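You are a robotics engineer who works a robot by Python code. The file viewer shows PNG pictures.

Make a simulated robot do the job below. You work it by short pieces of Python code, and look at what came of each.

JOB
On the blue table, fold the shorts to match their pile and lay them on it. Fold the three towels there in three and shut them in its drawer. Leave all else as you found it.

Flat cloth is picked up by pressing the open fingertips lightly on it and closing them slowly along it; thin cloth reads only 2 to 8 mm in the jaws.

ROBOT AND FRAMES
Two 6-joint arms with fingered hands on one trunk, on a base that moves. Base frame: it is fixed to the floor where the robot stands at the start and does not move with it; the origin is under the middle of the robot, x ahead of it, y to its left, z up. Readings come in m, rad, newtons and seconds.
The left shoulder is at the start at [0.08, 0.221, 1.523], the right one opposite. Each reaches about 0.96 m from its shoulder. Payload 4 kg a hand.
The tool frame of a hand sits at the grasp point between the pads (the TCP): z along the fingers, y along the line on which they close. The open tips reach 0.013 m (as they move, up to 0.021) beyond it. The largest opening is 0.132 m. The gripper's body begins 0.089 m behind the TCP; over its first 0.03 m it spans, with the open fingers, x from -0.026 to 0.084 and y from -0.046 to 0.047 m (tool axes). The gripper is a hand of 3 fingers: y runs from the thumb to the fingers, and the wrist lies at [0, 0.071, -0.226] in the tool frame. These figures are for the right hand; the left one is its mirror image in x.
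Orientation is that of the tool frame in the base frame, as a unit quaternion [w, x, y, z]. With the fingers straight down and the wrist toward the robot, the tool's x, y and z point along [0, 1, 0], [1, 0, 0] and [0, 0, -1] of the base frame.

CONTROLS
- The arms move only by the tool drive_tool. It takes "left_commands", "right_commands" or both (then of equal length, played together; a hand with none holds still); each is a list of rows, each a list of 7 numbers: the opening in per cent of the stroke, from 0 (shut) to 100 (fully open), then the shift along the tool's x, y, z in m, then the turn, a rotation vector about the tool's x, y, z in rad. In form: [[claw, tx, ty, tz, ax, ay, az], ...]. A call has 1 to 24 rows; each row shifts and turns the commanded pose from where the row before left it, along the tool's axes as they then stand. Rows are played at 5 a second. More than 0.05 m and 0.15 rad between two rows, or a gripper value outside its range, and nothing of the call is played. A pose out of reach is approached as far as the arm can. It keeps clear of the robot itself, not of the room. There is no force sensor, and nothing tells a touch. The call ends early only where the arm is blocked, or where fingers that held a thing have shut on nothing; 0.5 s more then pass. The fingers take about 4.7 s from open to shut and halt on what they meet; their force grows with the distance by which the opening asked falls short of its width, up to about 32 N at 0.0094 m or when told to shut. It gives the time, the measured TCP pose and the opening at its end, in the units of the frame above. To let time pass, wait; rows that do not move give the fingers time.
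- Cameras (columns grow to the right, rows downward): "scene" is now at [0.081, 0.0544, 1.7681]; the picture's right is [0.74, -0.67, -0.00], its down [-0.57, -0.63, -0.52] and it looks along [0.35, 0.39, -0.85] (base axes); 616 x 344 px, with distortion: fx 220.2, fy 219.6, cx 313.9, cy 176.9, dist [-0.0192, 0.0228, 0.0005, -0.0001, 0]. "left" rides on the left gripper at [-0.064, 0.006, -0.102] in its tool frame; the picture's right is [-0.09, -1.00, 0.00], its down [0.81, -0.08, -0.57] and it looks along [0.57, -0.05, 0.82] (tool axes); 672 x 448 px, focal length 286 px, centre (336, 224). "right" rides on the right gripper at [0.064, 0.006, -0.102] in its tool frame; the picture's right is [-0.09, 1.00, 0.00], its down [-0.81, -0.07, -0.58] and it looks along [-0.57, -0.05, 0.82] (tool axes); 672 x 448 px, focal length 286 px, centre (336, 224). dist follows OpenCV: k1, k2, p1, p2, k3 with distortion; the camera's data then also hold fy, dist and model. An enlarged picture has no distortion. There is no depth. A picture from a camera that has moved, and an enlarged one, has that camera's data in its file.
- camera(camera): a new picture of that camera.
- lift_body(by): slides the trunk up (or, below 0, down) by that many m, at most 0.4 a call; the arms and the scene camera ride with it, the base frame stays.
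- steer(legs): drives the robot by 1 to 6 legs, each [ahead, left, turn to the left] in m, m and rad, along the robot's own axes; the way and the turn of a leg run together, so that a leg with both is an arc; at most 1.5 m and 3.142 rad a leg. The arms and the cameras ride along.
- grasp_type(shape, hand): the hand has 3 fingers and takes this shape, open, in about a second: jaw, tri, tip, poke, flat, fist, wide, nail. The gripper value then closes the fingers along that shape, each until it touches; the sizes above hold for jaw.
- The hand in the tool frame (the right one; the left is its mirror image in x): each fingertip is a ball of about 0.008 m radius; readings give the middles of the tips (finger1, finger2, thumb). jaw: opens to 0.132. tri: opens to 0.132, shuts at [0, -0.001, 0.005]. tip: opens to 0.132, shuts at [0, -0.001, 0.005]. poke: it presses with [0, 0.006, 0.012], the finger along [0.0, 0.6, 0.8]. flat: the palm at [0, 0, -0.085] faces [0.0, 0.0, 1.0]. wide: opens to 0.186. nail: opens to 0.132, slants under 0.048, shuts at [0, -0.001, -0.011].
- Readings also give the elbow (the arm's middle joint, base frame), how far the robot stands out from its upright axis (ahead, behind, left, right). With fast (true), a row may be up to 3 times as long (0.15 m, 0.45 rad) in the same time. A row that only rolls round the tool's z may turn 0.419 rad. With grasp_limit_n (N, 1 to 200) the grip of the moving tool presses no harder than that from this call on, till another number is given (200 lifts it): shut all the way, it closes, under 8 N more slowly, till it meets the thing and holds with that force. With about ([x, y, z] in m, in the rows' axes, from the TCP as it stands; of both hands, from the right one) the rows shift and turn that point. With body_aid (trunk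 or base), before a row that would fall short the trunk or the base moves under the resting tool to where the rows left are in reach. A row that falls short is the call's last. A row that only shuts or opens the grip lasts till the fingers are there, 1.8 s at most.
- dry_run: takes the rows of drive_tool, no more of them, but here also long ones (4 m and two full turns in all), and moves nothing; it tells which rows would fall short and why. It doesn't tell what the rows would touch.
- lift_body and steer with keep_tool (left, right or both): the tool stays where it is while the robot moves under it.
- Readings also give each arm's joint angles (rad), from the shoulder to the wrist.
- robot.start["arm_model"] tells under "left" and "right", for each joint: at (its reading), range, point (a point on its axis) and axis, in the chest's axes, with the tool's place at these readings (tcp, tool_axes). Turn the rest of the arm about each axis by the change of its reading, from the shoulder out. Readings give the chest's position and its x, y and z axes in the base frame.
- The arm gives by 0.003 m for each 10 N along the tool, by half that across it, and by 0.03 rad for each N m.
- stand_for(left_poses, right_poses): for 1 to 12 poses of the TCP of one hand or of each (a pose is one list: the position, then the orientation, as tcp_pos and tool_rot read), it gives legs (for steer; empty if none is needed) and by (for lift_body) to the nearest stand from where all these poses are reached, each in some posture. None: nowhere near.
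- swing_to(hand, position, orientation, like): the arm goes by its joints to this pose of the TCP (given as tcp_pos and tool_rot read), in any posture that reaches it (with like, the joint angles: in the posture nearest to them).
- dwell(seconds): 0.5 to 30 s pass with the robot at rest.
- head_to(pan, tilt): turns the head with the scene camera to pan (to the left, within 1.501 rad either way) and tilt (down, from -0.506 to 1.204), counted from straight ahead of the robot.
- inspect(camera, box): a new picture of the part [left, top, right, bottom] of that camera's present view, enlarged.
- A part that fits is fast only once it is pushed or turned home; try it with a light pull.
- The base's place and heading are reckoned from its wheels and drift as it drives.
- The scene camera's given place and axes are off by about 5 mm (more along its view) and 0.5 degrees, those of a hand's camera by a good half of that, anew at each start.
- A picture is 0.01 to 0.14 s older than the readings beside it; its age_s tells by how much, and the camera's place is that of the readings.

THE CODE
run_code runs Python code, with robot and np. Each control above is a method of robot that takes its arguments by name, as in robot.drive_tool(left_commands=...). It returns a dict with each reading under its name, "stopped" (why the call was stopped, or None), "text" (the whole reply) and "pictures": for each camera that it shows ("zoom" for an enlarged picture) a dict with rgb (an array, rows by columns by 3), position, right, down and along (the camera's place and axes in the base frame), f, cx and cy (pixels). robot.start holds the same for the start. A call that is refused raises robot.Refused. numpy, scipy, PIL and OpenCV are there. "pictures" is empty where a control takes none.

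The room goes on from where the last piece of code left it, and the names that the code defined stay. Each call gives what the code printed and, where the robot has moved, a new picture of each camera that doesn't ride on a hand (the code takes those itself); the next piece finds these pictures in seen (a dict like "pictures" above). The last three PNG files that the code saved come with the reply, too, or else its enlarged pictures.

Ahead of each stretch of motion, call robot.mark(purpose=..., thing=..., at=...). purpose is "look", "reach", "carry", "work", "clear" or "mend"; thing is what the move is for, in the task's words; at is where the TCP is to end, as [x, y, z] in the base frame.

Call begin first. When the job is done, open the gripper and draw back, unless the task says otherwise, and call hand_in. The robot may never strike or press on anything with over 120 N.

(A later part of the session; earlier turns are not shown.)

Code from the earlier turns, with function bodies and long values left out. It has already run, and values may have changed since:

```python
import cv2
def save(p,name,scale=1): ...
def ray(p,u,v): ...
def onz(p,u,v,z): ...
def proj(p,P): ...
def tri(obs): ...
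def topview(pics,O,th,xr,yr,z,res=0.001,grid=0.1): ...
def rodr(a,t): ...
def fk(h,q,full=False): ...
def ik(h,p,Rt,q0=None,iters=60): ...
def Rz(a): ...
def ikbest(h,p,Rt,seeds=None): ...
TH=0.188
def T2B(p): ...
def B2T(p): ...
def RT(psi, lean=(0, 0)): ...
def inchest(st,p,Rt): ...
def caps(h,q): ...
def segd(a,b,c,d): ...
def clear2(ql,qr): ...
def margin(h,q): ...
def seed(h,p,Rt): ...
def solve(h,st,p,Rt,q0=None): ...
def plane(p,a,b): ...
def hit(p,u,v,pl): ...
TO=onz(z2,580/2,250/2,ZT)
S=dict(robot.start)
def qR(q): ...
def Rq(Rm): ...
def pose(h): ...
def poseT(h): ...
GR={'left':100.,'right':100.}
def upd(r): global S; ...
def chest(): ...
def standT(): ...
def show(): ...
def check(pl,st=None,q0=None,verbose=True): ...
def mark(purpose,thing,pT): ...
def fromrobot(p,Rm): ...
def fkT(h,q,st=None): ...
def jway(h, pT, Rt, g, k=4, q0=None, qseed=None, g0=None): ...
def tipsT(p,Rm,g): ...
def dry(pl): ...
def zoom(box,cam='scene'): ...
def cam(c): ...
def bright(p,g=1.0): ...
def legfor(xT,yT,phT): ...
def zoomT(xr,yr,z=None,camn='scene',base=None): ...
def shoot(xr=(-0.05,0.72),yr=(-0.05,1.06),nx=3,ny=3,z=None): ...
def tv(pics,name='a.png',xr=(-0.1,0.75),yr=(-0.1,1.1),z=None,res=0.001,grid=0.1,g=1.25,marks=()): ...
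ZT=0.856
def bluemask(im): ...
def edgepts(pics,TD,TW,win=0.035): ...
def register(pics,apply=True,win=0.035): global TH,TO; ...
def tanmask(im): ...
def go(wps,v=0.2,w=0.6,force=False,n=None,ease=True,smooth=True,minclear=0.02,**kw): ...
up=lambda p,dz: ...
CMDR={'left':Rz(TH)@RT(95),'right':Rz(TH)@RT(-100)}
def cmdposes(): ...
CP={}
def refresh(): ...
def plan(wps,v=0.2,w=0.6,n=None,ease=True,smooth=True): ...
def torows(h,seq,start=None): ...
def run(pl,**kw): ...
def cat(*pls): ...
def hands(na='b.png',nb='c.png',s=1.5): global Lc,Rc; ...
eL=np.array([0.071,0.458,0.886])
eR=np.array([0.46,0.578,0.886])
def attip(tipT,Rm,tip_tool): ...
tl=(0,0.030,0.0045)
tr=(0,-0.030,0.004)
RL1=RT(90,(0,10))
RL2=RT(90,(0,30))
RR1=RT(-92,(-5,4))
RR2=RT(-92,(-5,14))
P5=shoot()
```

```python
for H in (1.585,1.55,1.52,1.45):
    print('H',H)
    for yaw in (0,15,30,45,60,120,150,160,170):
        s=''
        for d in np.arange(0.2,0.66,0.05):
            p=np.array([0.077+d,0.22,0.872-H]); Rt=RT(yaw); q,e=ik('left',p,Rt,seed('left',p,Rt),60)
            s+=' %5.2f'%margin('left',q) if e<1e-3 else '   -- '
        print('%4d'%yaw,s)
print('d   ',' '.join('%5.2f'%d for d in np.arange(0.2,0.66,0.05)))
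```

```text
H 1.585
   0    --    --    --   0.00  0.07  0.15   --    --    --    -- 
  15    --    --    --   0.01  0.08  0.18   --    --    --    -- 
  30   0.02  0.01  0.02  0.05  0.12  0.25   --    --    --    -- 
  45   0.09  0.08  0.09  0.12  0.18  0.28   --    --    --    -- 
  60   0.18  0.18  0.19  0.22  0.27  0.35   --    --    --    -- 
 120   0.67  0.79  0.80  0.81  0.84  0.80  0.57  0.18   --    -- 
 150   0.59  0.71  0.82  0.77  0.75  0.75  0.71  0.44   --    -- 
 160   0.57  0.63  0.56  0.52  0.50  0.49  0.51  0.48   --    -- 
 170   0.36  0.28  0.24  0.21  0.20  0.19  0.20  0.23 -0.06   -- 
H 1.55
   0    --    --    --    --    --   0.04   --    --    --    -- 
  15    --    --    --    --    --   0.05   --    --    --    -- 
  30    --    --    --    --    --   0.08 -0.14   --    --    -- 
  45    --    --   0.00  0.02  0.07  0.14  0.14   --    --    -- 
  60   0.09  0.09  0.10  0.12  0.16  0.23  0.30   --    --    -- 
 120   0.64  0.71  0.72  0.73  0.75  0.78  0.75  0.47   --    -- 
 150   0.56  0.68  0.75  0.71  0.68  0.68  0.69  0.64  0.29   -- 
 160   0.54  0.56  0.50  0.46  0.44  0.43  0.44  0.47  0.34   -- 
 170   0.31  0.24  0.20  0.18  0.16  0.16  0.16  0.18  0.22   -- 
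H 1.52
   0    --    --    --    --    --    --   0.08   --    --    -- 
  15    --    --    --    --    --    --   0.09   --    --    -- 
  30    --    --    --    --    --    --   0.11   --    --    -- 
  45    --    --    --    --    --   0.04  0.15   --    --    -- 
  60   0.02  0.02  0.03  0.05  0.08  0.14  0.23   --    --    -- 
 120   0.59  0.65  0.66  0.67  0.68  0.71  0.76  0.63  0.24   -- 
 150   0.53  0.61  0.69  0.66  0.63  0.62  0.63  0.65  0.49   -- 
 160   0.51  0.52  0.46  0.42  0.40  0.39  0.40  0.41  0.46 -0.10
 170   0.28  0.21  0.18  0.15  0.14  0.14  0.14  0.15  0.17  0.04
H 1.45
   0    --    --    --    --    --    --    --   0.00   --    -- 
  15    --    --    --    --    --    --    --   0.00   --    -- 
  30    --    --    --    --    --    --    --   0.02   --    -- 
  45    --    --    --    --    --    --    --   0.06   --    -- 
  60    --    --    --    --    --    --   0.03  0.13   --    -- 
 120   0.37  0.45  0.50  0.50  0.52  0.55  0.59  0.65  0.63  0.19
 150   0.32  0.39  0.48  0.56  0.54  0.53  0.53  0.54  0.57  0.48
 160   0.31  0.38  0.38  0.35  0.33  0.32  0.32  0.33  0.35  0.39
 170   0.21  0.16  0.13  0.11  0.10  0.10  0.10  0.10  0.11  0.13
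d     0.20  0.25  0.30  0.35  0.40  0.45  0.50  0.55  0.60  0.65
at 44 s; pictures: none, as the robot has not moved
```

```python
zp=zoomT((0.02,0.38),(0.0,0.40),0.88); save(bright(zp,1.3),'a.png',2)
for z in (0.875,0.885,0.895,0.905):
    print(z,'near-left',B2T(onz(Lc,648/1.5,307/1.5,z))[:2],'near-right',B2T(onz(Lc,908/1.5,238/1.5,z))[:2],'left edge',B2T(onz(Lc,655/1.5,2/1.5,z))[:2])
lz=zoom([330,0,672,260],'left'); save(bright(lz,1.6),'b.png',1.5)
rz=zoom([540,220,672,340],'right'); save(bright(rz,1.6),'c.png',1.5)
```

```text
0.875 near-left [0.0355 0.2699] near-right [ 0.0342 -0.0023] left edge [0.1407 0.3092]
0.885 near-left [0.0443 0.2836] near-right [0.0432 0.0369] left edge [0.1397 0.3193]
0.895 near-left [0.0532 0.2974] near-right [0.0521 0.0762] left edge [0.1387 0.3294]
0.905 near-left [0.062  0.3112] near-right [0.0611 0.1154] left edge [0.1377 0.3395]
at 44 s; pictures: a.png, b.png, c.png
```

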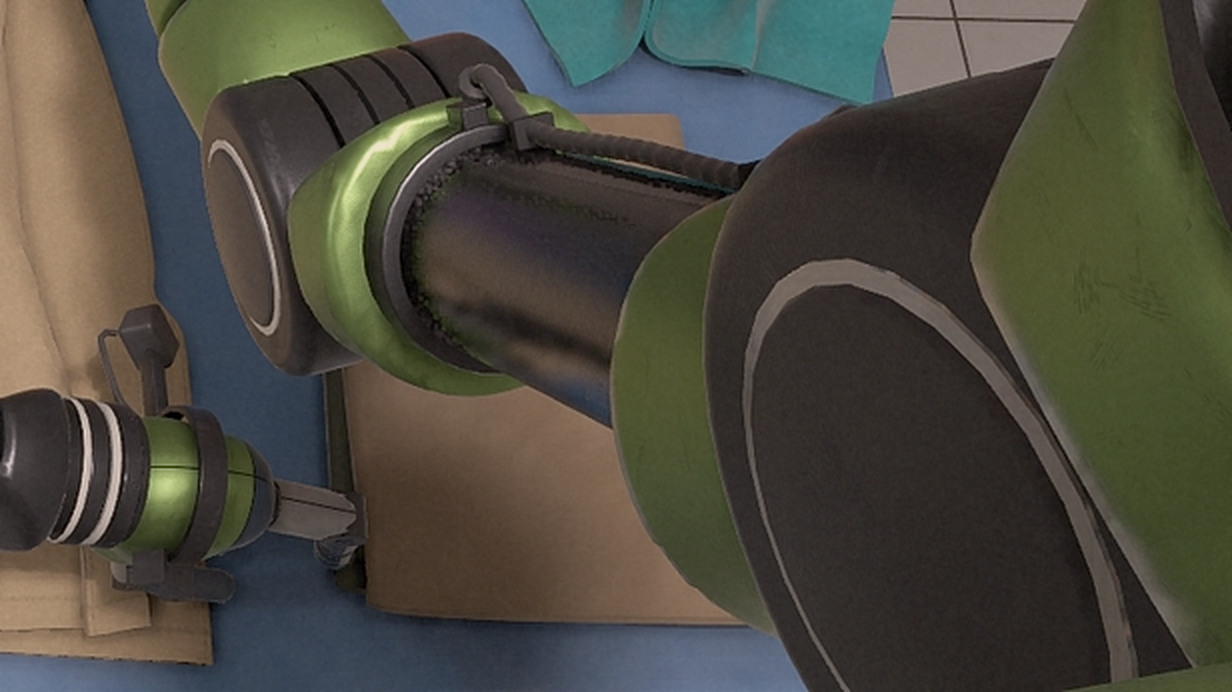

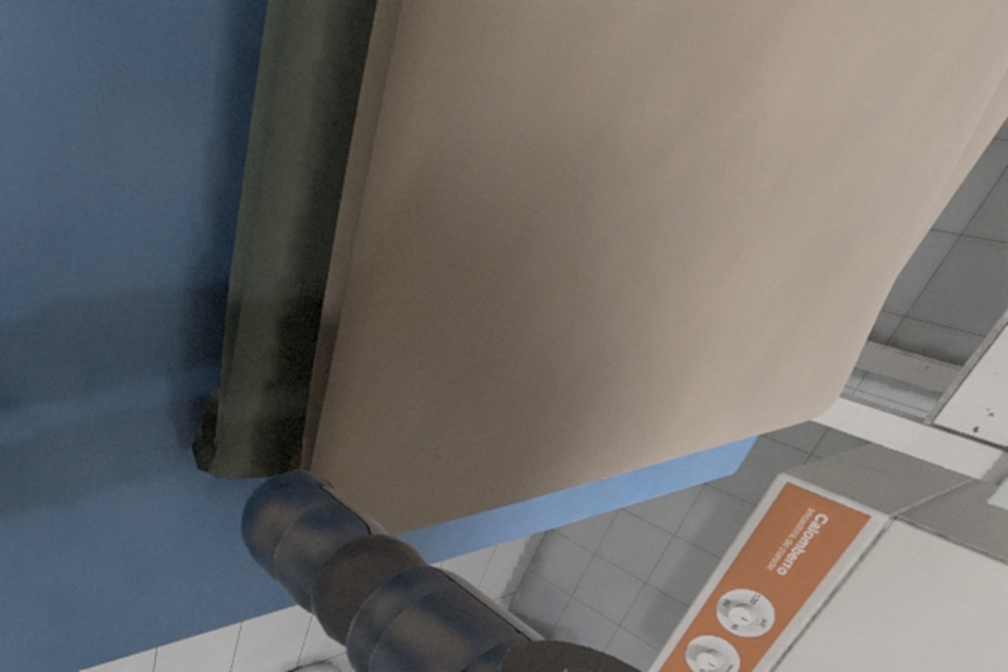

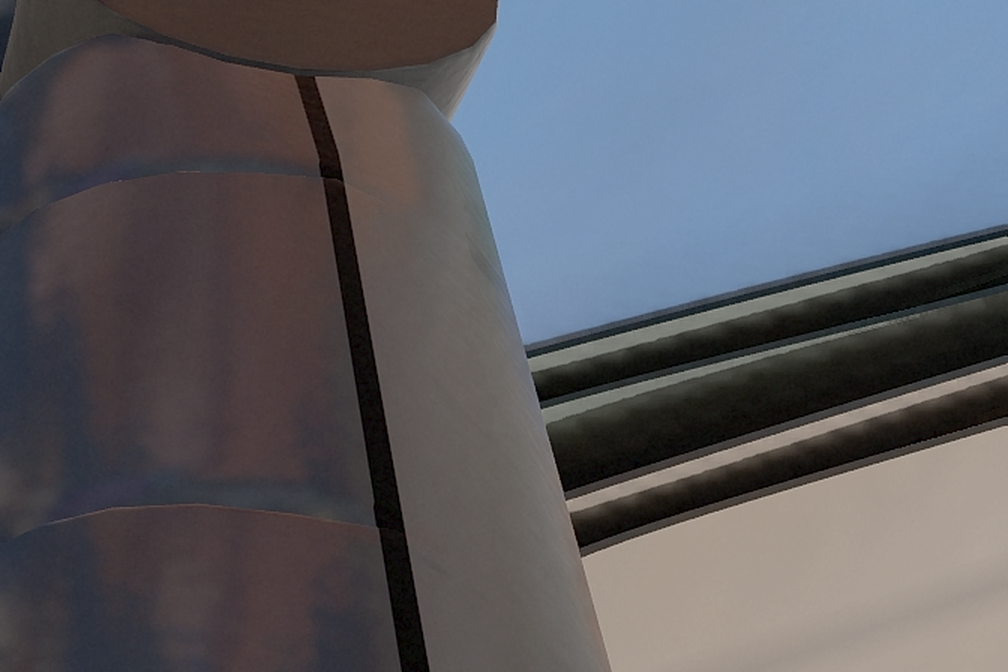

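```python
def steer_to(x,y,ph,keep=None):
    kw={'keep_tool':keep} if keep else {}
    a0=S['robot x, y, heading'][2]
    r=upd(robot.steer(legs=[legfor(x,y,ph)],**kw))
    if keep: CMDR.clear()
    else:
        for h in list(CMDR): CMDR[h]=Rz(S['robot x, y, heading'][2]-a0)@CMDR[h]
    print('stand',np.round(standT(),3)); return r
def edgepts(pics,TD,TW,win=0.035):
    res=0.001; xr=(-0.06,0.72); yr=(-0.06,1.08)
    im=topview(pics,TO,TH,xr,yr,ZT,res,0); B=cv2.GaussianBlur(bluemask(im),(0,0),1.0); f=im.astype(float)
    isblue=(B>0.08)&(f[...,2]>f[...,1]*1.12)&(f[...,1]>f[...,0]*1.08)
    floor=(B<0.05)&(B>-0.11)&(f.sum(-1)>60)&(f[...,1]<f[...,0]*1.06)&(f[...,1]>f[...,2]*0.95)&(f[...,1]<f[...,2]*1.25)
    out=[]; n=int(win/res)
    def scan(bl,fl):
        idx=np.where(bl[:-1]&~bl[1:])[0]
        for i in idx[::-1]:
            if i>=6 and i+8<len(bl) and bl[i-6:i].all() and fl[i+4:i+8].all(): return i+1.0
    for x in np.arange(0.02,0.64,0.01):
        r_=int(round((xr[1]-x)/res))
        c=int(round((yr[1]-TW)/res)); cs=np.arange(c+n,c-n,-1); k=scan(isblue[r_,cs],floor[r_,cs])
        if k is not None: out.append(('L',x,yr[1]-(cs[0]-k)*res))
        c=int(round((yr[1]-0)/res)); cs=np.arange(c-n,c+n); k=scan(isblue[r_,cs],floor[r_,cs])
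        if k is not None: out.append(('R',x,yr[1]-(cs[0]+k)*res))
    for y in np.arange(0.02,0.99,0.01):
        c=int(round((yr[1]-y)/res)); r_=int(round((xr[1]-TD)/res)); rs=np.arange(r_+n,r_-n,-1); k=scan(isblue[rs,c],floor[rs,c])
        if k is not None: out.append(('F',xr[1]-(rs[0]-k)*res,y))
    return out
refresh()
l2=fromrobot((0.50,0.24,0.99),RT(145)); r2=fromrobot((0.50,-0.26,0.99),RT(-145))
mark('clear','shorts',l2[0])
r=go({'left':[(up(CP['left'][0],0.04)+[0,0.01,0],RT(95,(0,25)),36),((0.09,0.62,0.98),RT(130,(0,10)),40),(*l2,40)],
      'right':[(up(CP['right'][0],0.04),RT(-95,(-4,10)),36),((0.39,0.47,0.975),RT(-108,(-2,4)),40),(*r2,40)]},v=0.22,w=0.7)
if r:
    mark('reach','shorts',(0.12,0.785,0.99))
    steer_to(-0.38,0.545,0)
    upd(robot.head_to(pan=0,tilt=1.1))
    P6=shoot(); register(P6); show(); tv(P6,z=0.864,grid=0.05)
```

```text
rows 16 margins {'left': np.float64(0.55), 'right': np.float64(0.59)} clear 0.051 maxdq 0.20 bad [] qend {'left': array([ 0.17, -0.02,  0.  ,  1.89,  0.48, -1.37,  2.39]), 'right': array([ 0.21, -0.01,  0.  ,  1.89,  0.5 , -1.39,  2.35])}
left err [-0.0016  0.0013 -0.0001] rot 0.003 w 0.0515
right err [0.0003 0.0008 0.0007] rot 0.007 w 0.0516
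stand [-0.377  0.539 -0.096  1.523]
register [-0.0048 -0.0006 -0.0043] {'L': (36, -0.0003), 'R': (19, 0.0009), 'F': (42, -0.0)} mad 0.0003
left T [0.1201 0.7871 0.9904] z [ 0.  0. -1.] psi 145 w 0.0515 q [0.18, -0.031, 0.0, 1.918, 0.482, -1.374, 2.384]
right T [0.1233 0.287  0.9908] z [ 0.   -0.01 -1.  ] psi -145 w 0.0516 q [0.201, -0.021, 0.0, 1.909, 0.492, -1.388, 2.356]
stand [-0.375  0.538  0.149  1.523] t 52.1
at 52 s; pictures: scene, a.png
```

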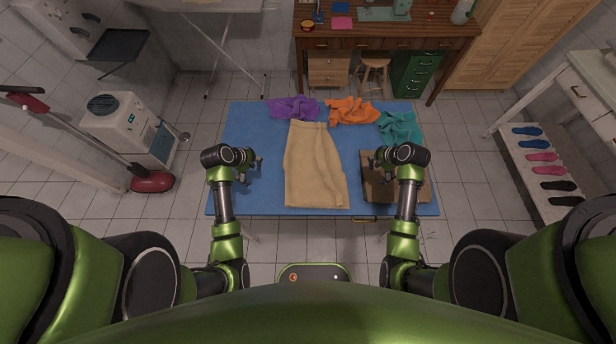

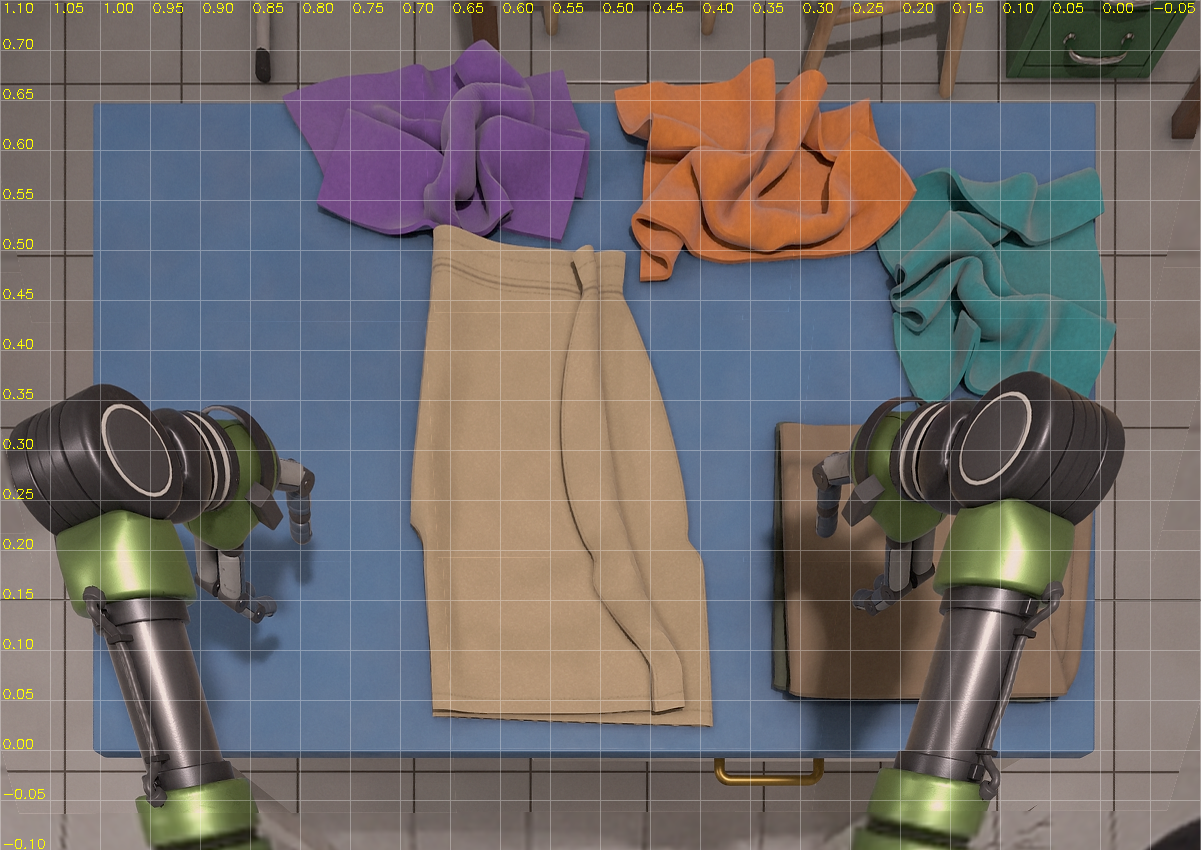

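```python
g2L=np.array([0.232,0.650,0.875]); f2R=np.array([0.235,0.509,0.880])
mark('reach','shorts',g2L)
r=go({'left':[((0.22,0.675,0.93),RT(150),42),(up(g2L,0.012),RT(150),42),(g2L,RT(150),42)],
      'right':[((0.22,0.475,0.94),RT(-146),42),(up(f2R,0.012),RT(-146),42),(f2R,RT(-146),42)]},v=0.16,minclear=0.0)
show(); hands()
```

```text
rows 12 margins {'left': np.float64(0.34), 'right': np.float64(0.24)} clear 0.041 maxdq 0.14 bad [] qend {'left': array([-0.16,  0.27,  0.  ,  1.2 ,  0.32, -0.83,  2.63]), 'right': array([-0.31,  0.34,  0.  ,  1.11,  0.25, -0.79,  2.75])}
left err [0.0006 0.0004 0.0028] rot 0.009 w 0.0548
right err [-0.0002  0.0012  0.0007] rot 0.008 w 0.0548
left T [0.2326 0.6504 0.8778] z [ 0. -0. -1.] psi 150 w 0.0548 q [-0.166, 0.265, 0.0, 1.222, 0.304, -0.838, 2.658]
right T [0.2348 0.5102 0.8807] z [ 0.   -0.01 -1.  ] psi -146 w 0.0548 q [-0.309, 0.332, 0.0, 1.134, 0.251, -0.805, 2.738]
stand [-0.375  0.538  0.149  1.523] t 55.1
at 55 s; pictures: scene, b.png, c.png
```

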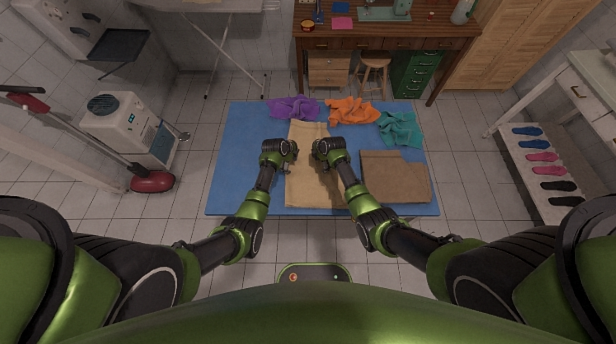

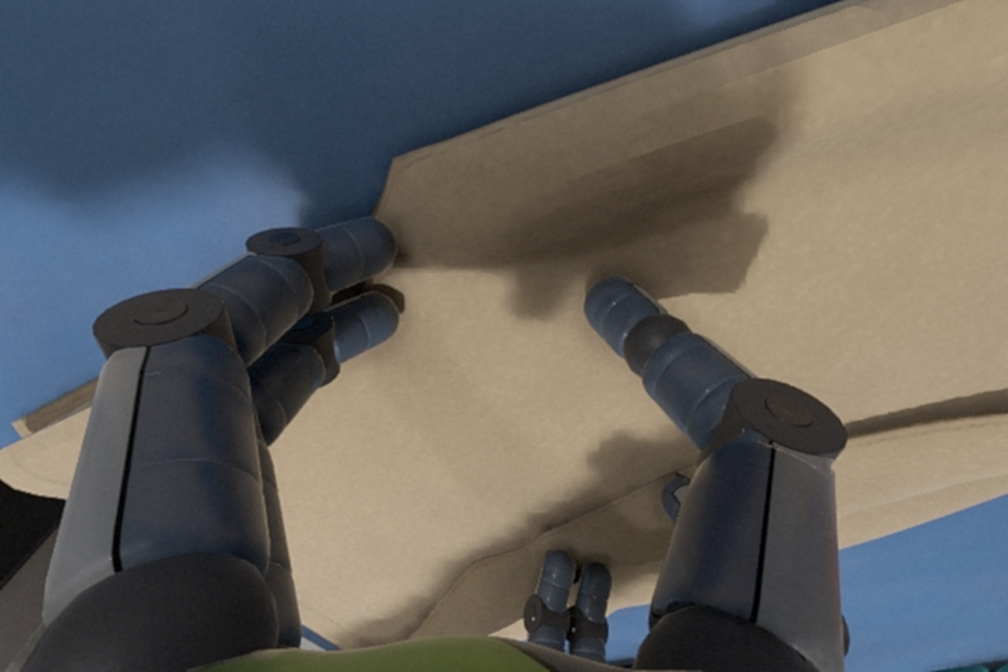

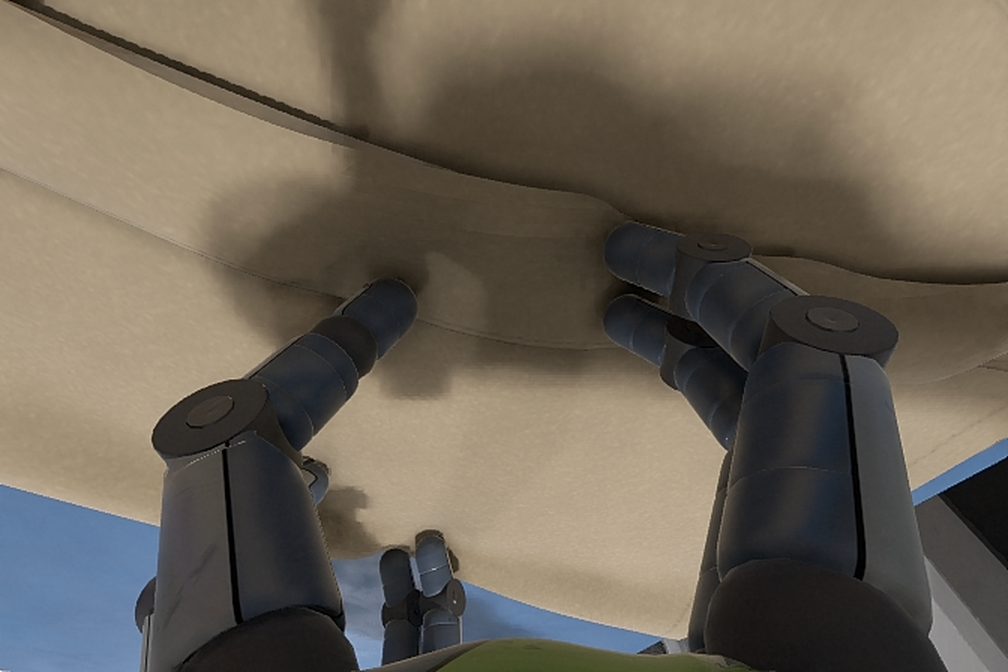

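```python
mark('work','shorts',(0.246,0.41,0.879))
r=go({'right':[((0.236,0.503,0.879),RT(-147),42),((0.241,0.46,0.879),RT(-150),42),((0.246,0.41,0.879),RT(-155),42)]},v=0.05,minclear=0.0)
hands()
P7=shoot(); tv(P7,xr=(-0.05,0.6),yr=(0.25,0.85),z=0.864,res=0.0007,grid=0.05)
```

```text
rows 13 margins {'right': np.float64(0.25)} clear 0.040 maxdq 0.02 bad [] qend {'right': array([-0.13,  0.3 ,  0.  ,  1.18,  0.27, -0.82,  2.72])}
right err [0.0006 0.0005 0.0009] rot 0.009 w 0.0547
at 59 s; pictures: scene, b.png, c.png, a.png
```

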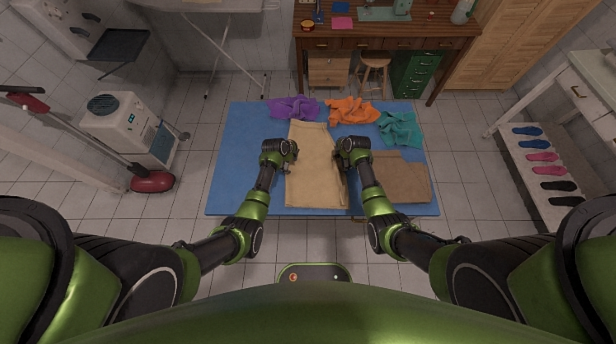

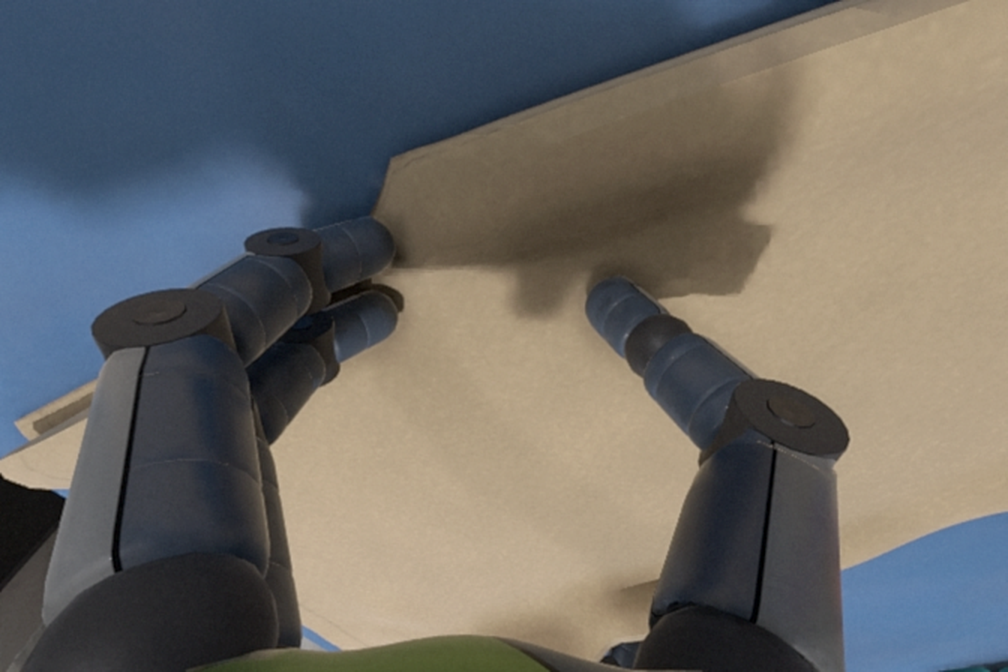

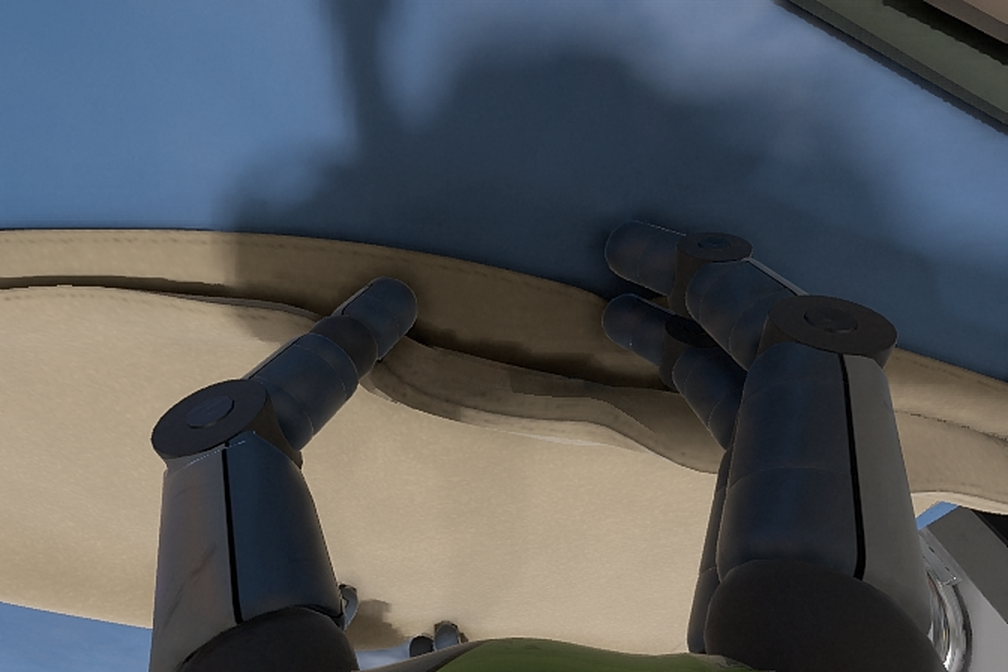

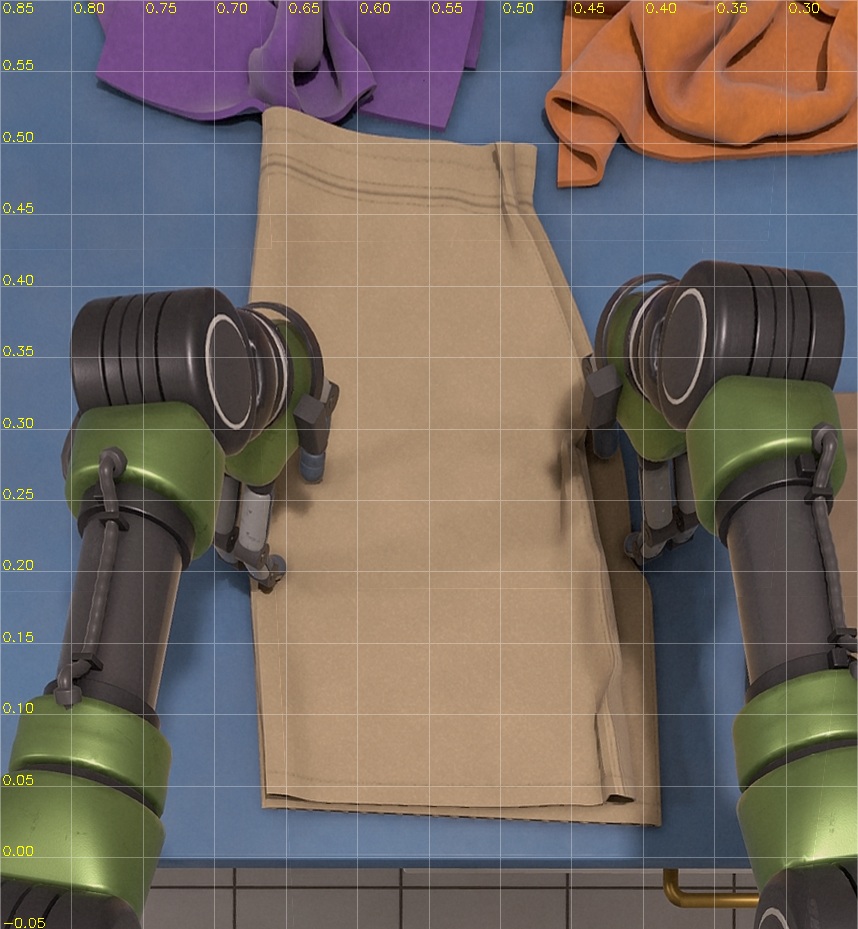

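```python
print([B2T(onz(Rc,u/1.5,v/1.5,z)) for u,v,z in ((500,420,0.876),(620,440,0.876),(700,470,0.876),(600,385,0.866))])
g2R=np.array([0.230,0.472,0.875])
mark('reach','shorts',g2R)
r=go({'right':[((0.244,0.413,0.902),RT(-155),42),((0.232,0.472,0.902),RT(-154),42),(g2R,RT(-154),42)]},v=0.1,minclear=0.0)
def pinch(hs,extra=2,step=4.0,dz=0.0,**kw):
    refresh(); g0=max(GR[h] for h in hs); n=int(np.ceil(g0/step))
    pl={h:[(up(CP[h][0],dz),CP[h][1],g) for g in list(np.linspace(GR[h],0,n+1)[1:])+[0]*extra] for h in hs}
    return run(pl,**kw)
if r:
    pinch(('left','right')); hands()
    P7=shoot(); tv(P7,xr=(-0.05,0.6),yr=(0.25,0.85),z=0.864,res=0.0007,grid=0.05)
```

```text
[array([0.2335, 0.4537, 0.876 ]), array([0.1892, 0.4482, 0.876 ]), array([0.1522, 0.4525, 0.876 ]), array([0.2024, 0.4344, 0.866 ])]
rows 8 margins {'right': np.float64(0.11)} clear 0.075 maxdq 0.06 bad [] qend {'right': array([-0.26,  0.29,  0.  ,  1.18,  0.17, -0.78,  2.87])}
right err [0.0005 0.0009 0.004 ] rot 0.009 w 0.055
left err [-0.0002 -0.0004 -0.0003] rot 0.006 w 0.0098
right err [0.0004 0.0006 0.0022] rot 0.009 w 0.0133
at 64 s; pictures: scene, b.png, c.png, a.png
```

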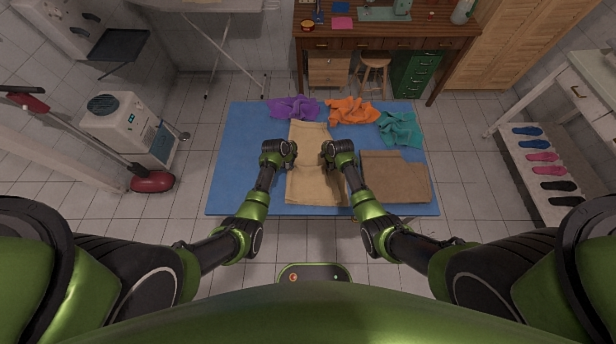

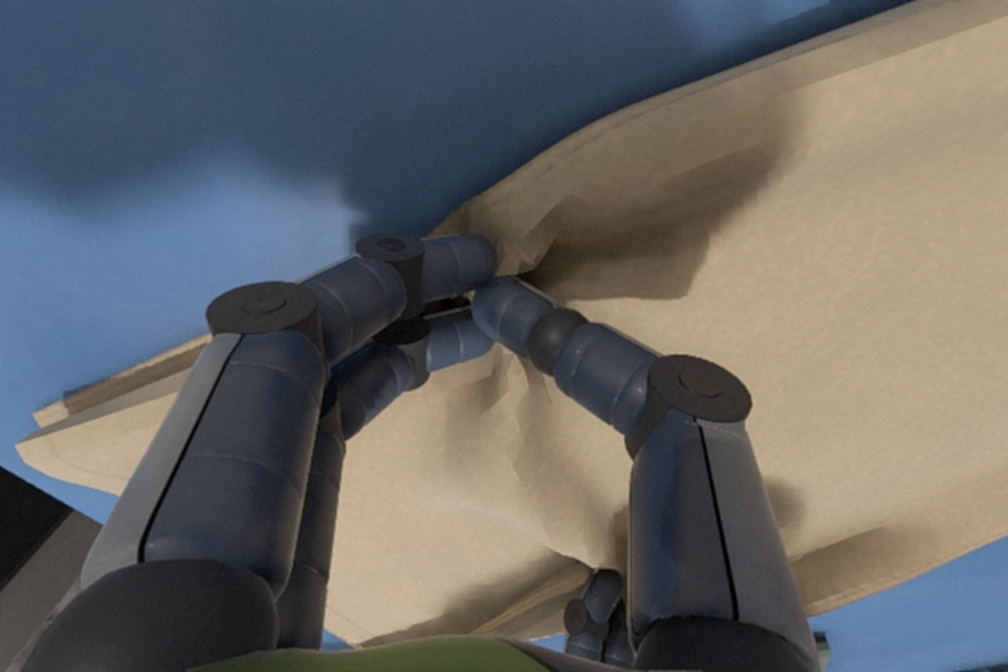

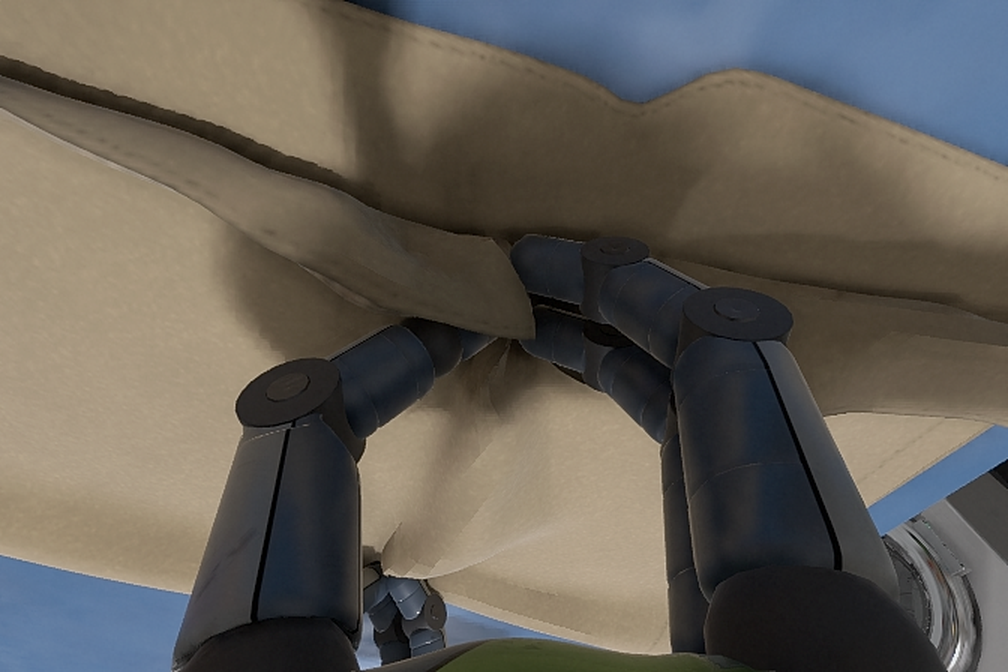

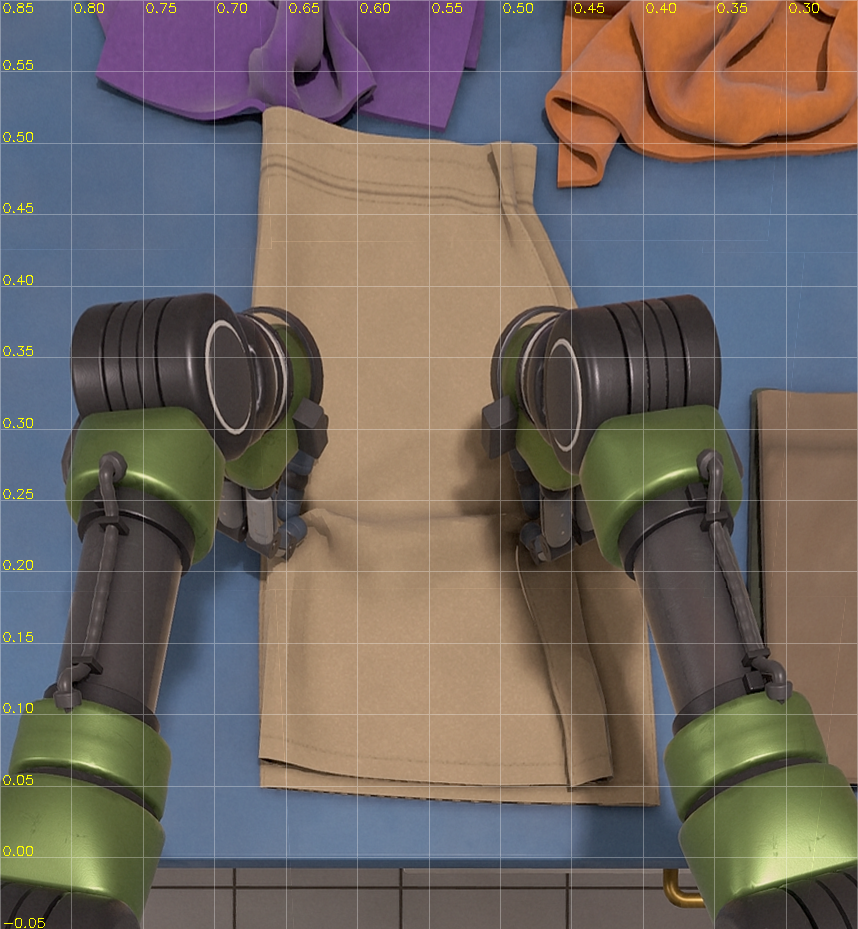

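```python
mark('mend','shorts',(0.235,0.64,0.89))
r=go({'left':[((0.233,0.648,0.884),RT(150),20),((0.237,0.64,0.889),RT(155),68)],
      'right':[((0.23,0.466,0.884),RT(-154),20),((0.232,0.45,0.892),RT(-155),68)]},v=0.1,ease=False,minclear=0.0)
hands()
P7=shoot(); tv(P7,xr=(-0.05,0.6),yr=(0.25,0.85),z=0.864,res=0.0007,grid=0.05)
```

```text
rows 17 margins {'left': np.float64(0.2), 'right': np.float64(0.13)} clear 0.079 maxdq 0.02 bad [] qend {'left': array([-0.19,  0.28,  0.  ,  1.23,  0.22, -0.84,  2.8 ]), 'right': array([-0.22,  0.27,  0.  ,  1.26,  0.18, -0.85,  2.85])}
left err [ 0.0004  0.     -0.0004] rot 0.005 w 0.0905
right err [-0.      0.0005  0.0006] rot 0.009 w 0.0902
at 69 s; pictures: scene, b.png, c.png, a.png
```

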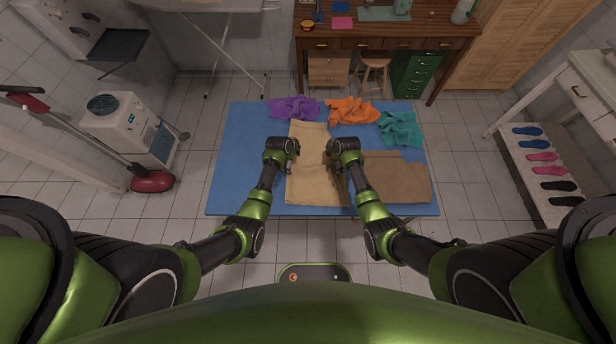

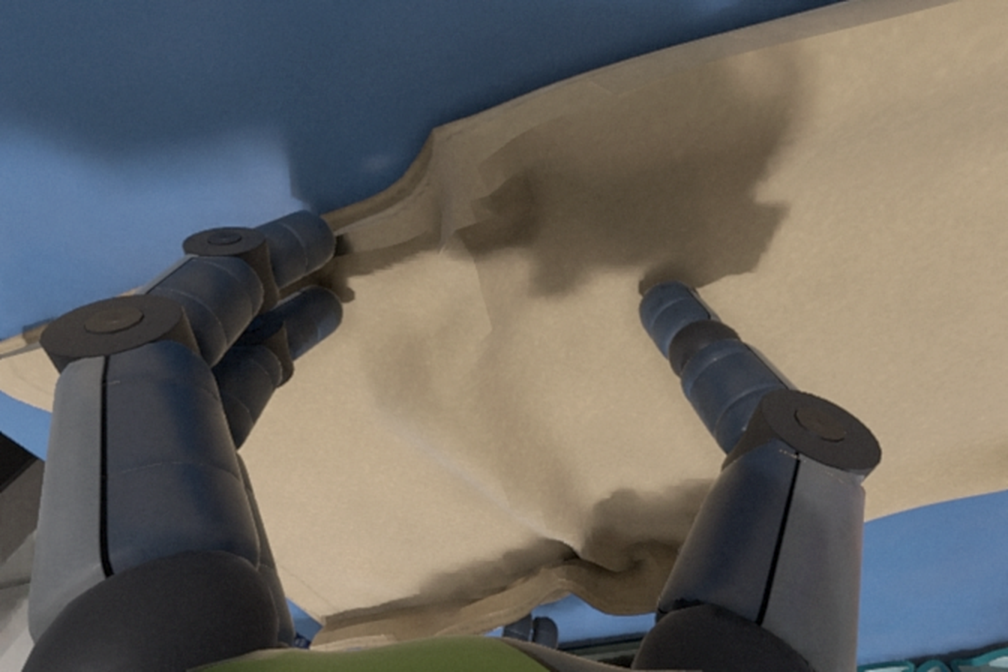

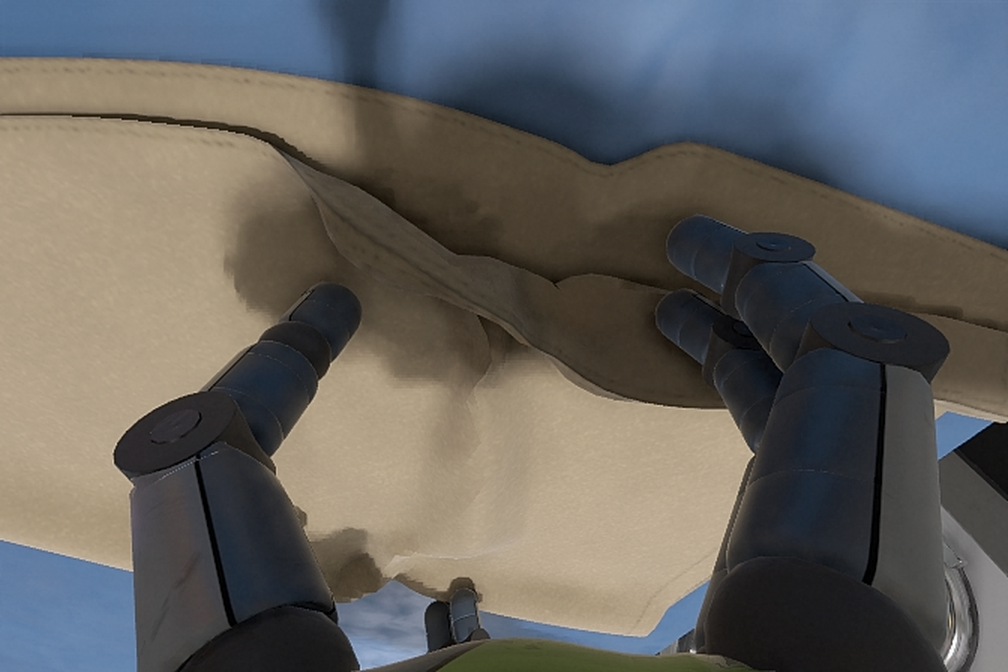

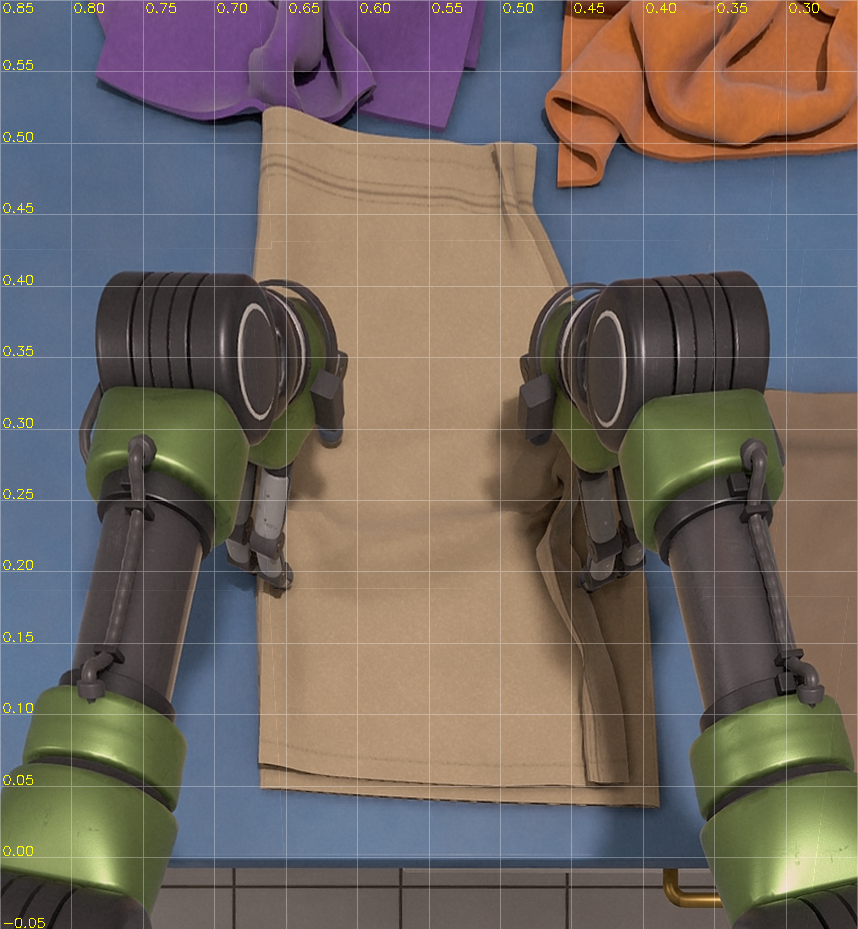

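```python
g2L=np.array([0.241,0.627,0.871])
mark('mend','shorts',(0.238,0.42,0.877))
r=go({'left':[((0.24,0.632,0.885),RT(155),68),(up(g2L,0.008),RT(155),68),(g2L,RT(155),68),(None,None,None),(None,None,None)],
      'right':[((0.232,0.47,0.897),RT(-152),68),((0.232,0.515,0.893),RT(-148),68),((0.232,0.515,0.877),RT(-148),68),((0.235,0.47,0.877),RT(-152),68),((0.238,0.418,0.876),RT(-157),68)]},v=0.07,minclear=0.0)
hands()
P7=shoot(); tv(P7,xr=(-0.05,0.6),yr=(0.25,0.85),z=0.864,res=0.0007,grid=0.05)
```

```text
rows 15 margins {'left': np.float64(0.18), 'right': np.float64(0.16)} clear 0.013 maxdq 0.05 bad [] qend {'left': array([-0.21,  0.31,  0.  ,  1.13,  0.21, -0.77,  2.82]), 'right': array([-0.15,  0.27,  0.  ,  1.2 ,  0.22, -0.8 ,  2.8 ])}
left err [ 0.0015 -0.0002  0.0055] rot 0.004 w 0.0906
right err [-0.0011  0.0013  0.0018] rot 0.008 w 0.0896
at 72 s; pictures: scene, b.png, c.png, a.png
```

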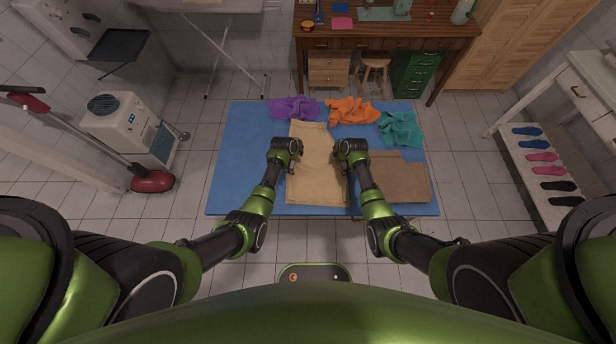

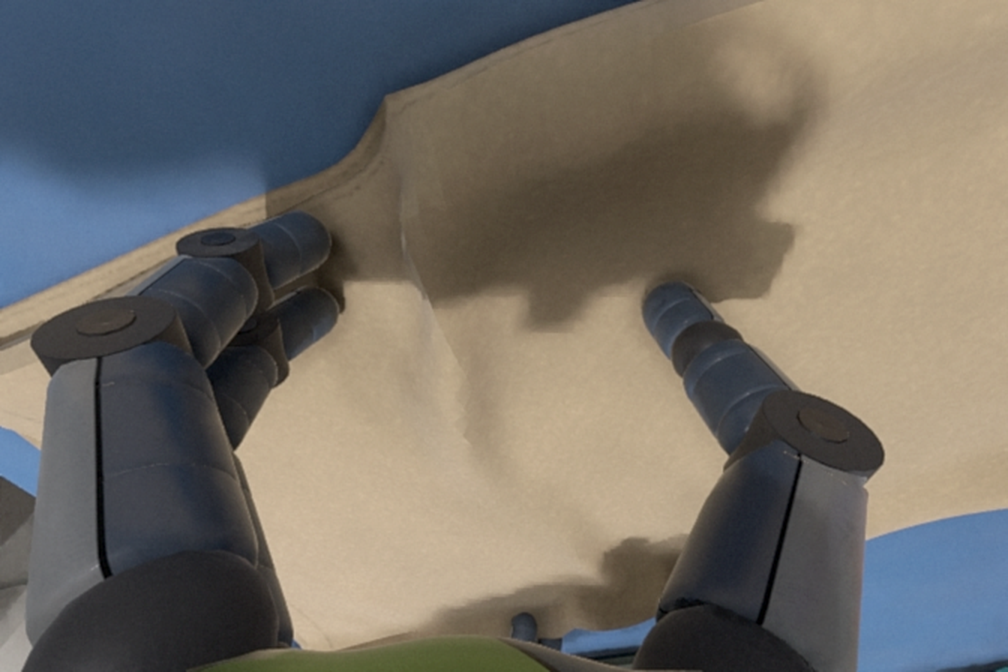

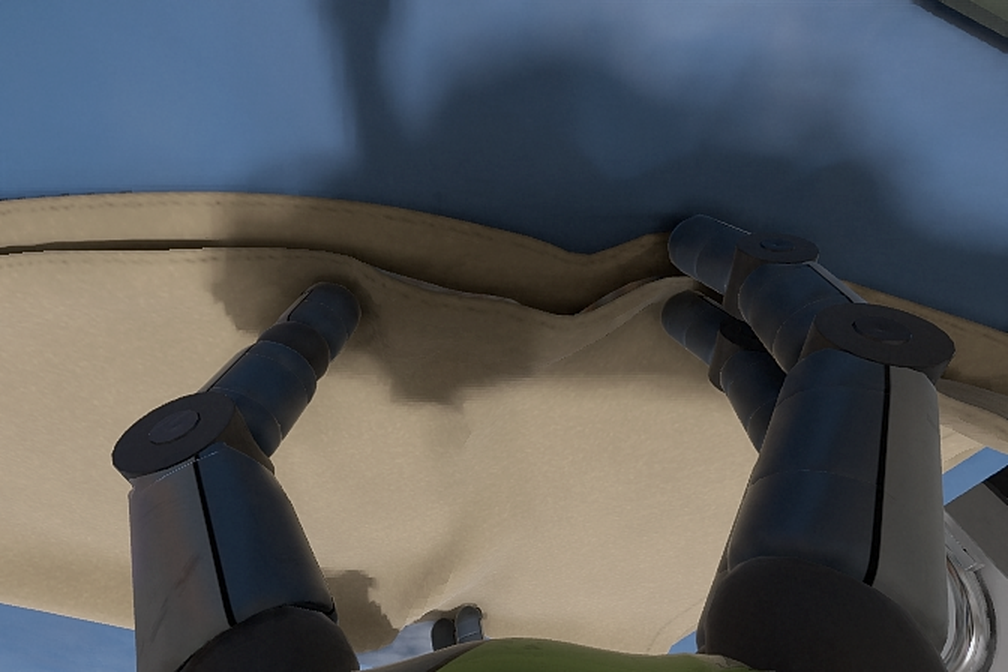

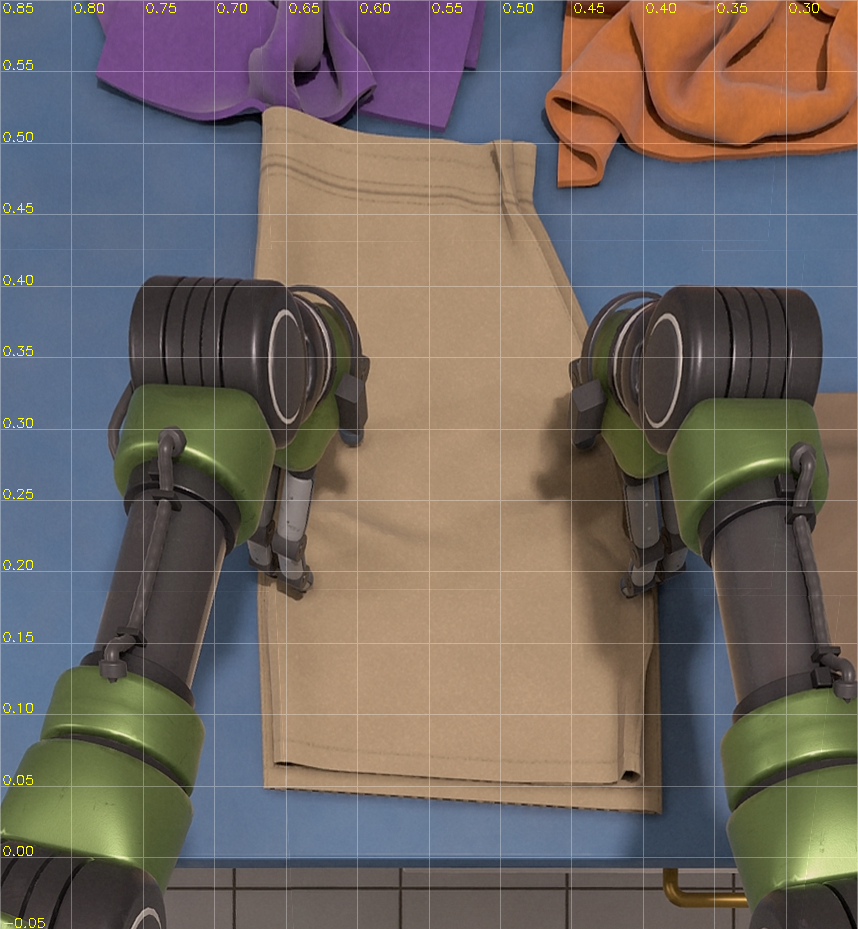

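```python
g2R=np.array([0.236,0.460,0.871])
mark('reach','shorts',g2R)
r=go({'right':[((0.238,0.421,0.897),RT(-157),68),((0.236,0.460,0.897),RT(-155),68),(g2R,RT(-155),68)]},v=0.1,minclear=0.0)
if r:
    pinch(('left','right')); hands()
    P7=shoot(); tv(P7,xr=(-0.05,0.6),yr=(0.25,0.85),z=0.864,res=0.0007,grid=0.05)
```

```text
rows 7 margins {'right': np.float64(0.12)} clear 0.063 maxdq 0.05 bad [] qend {'right': array([-0.24,  0.3 ,  0.  ,  1.15,  0.18, -0.77,  2.86])}
right err [-0.      0.0009  0.0055] rot 0.011 w 0.0882
left err [ 0.0008 -0.0012  0.0042] rot 0.004 w 0.018
right err [0.0006 0.0009 0.0039] rot 0.010 w 0.017
at 82 s; pictures: scene, b.png, c.png, a.png
```

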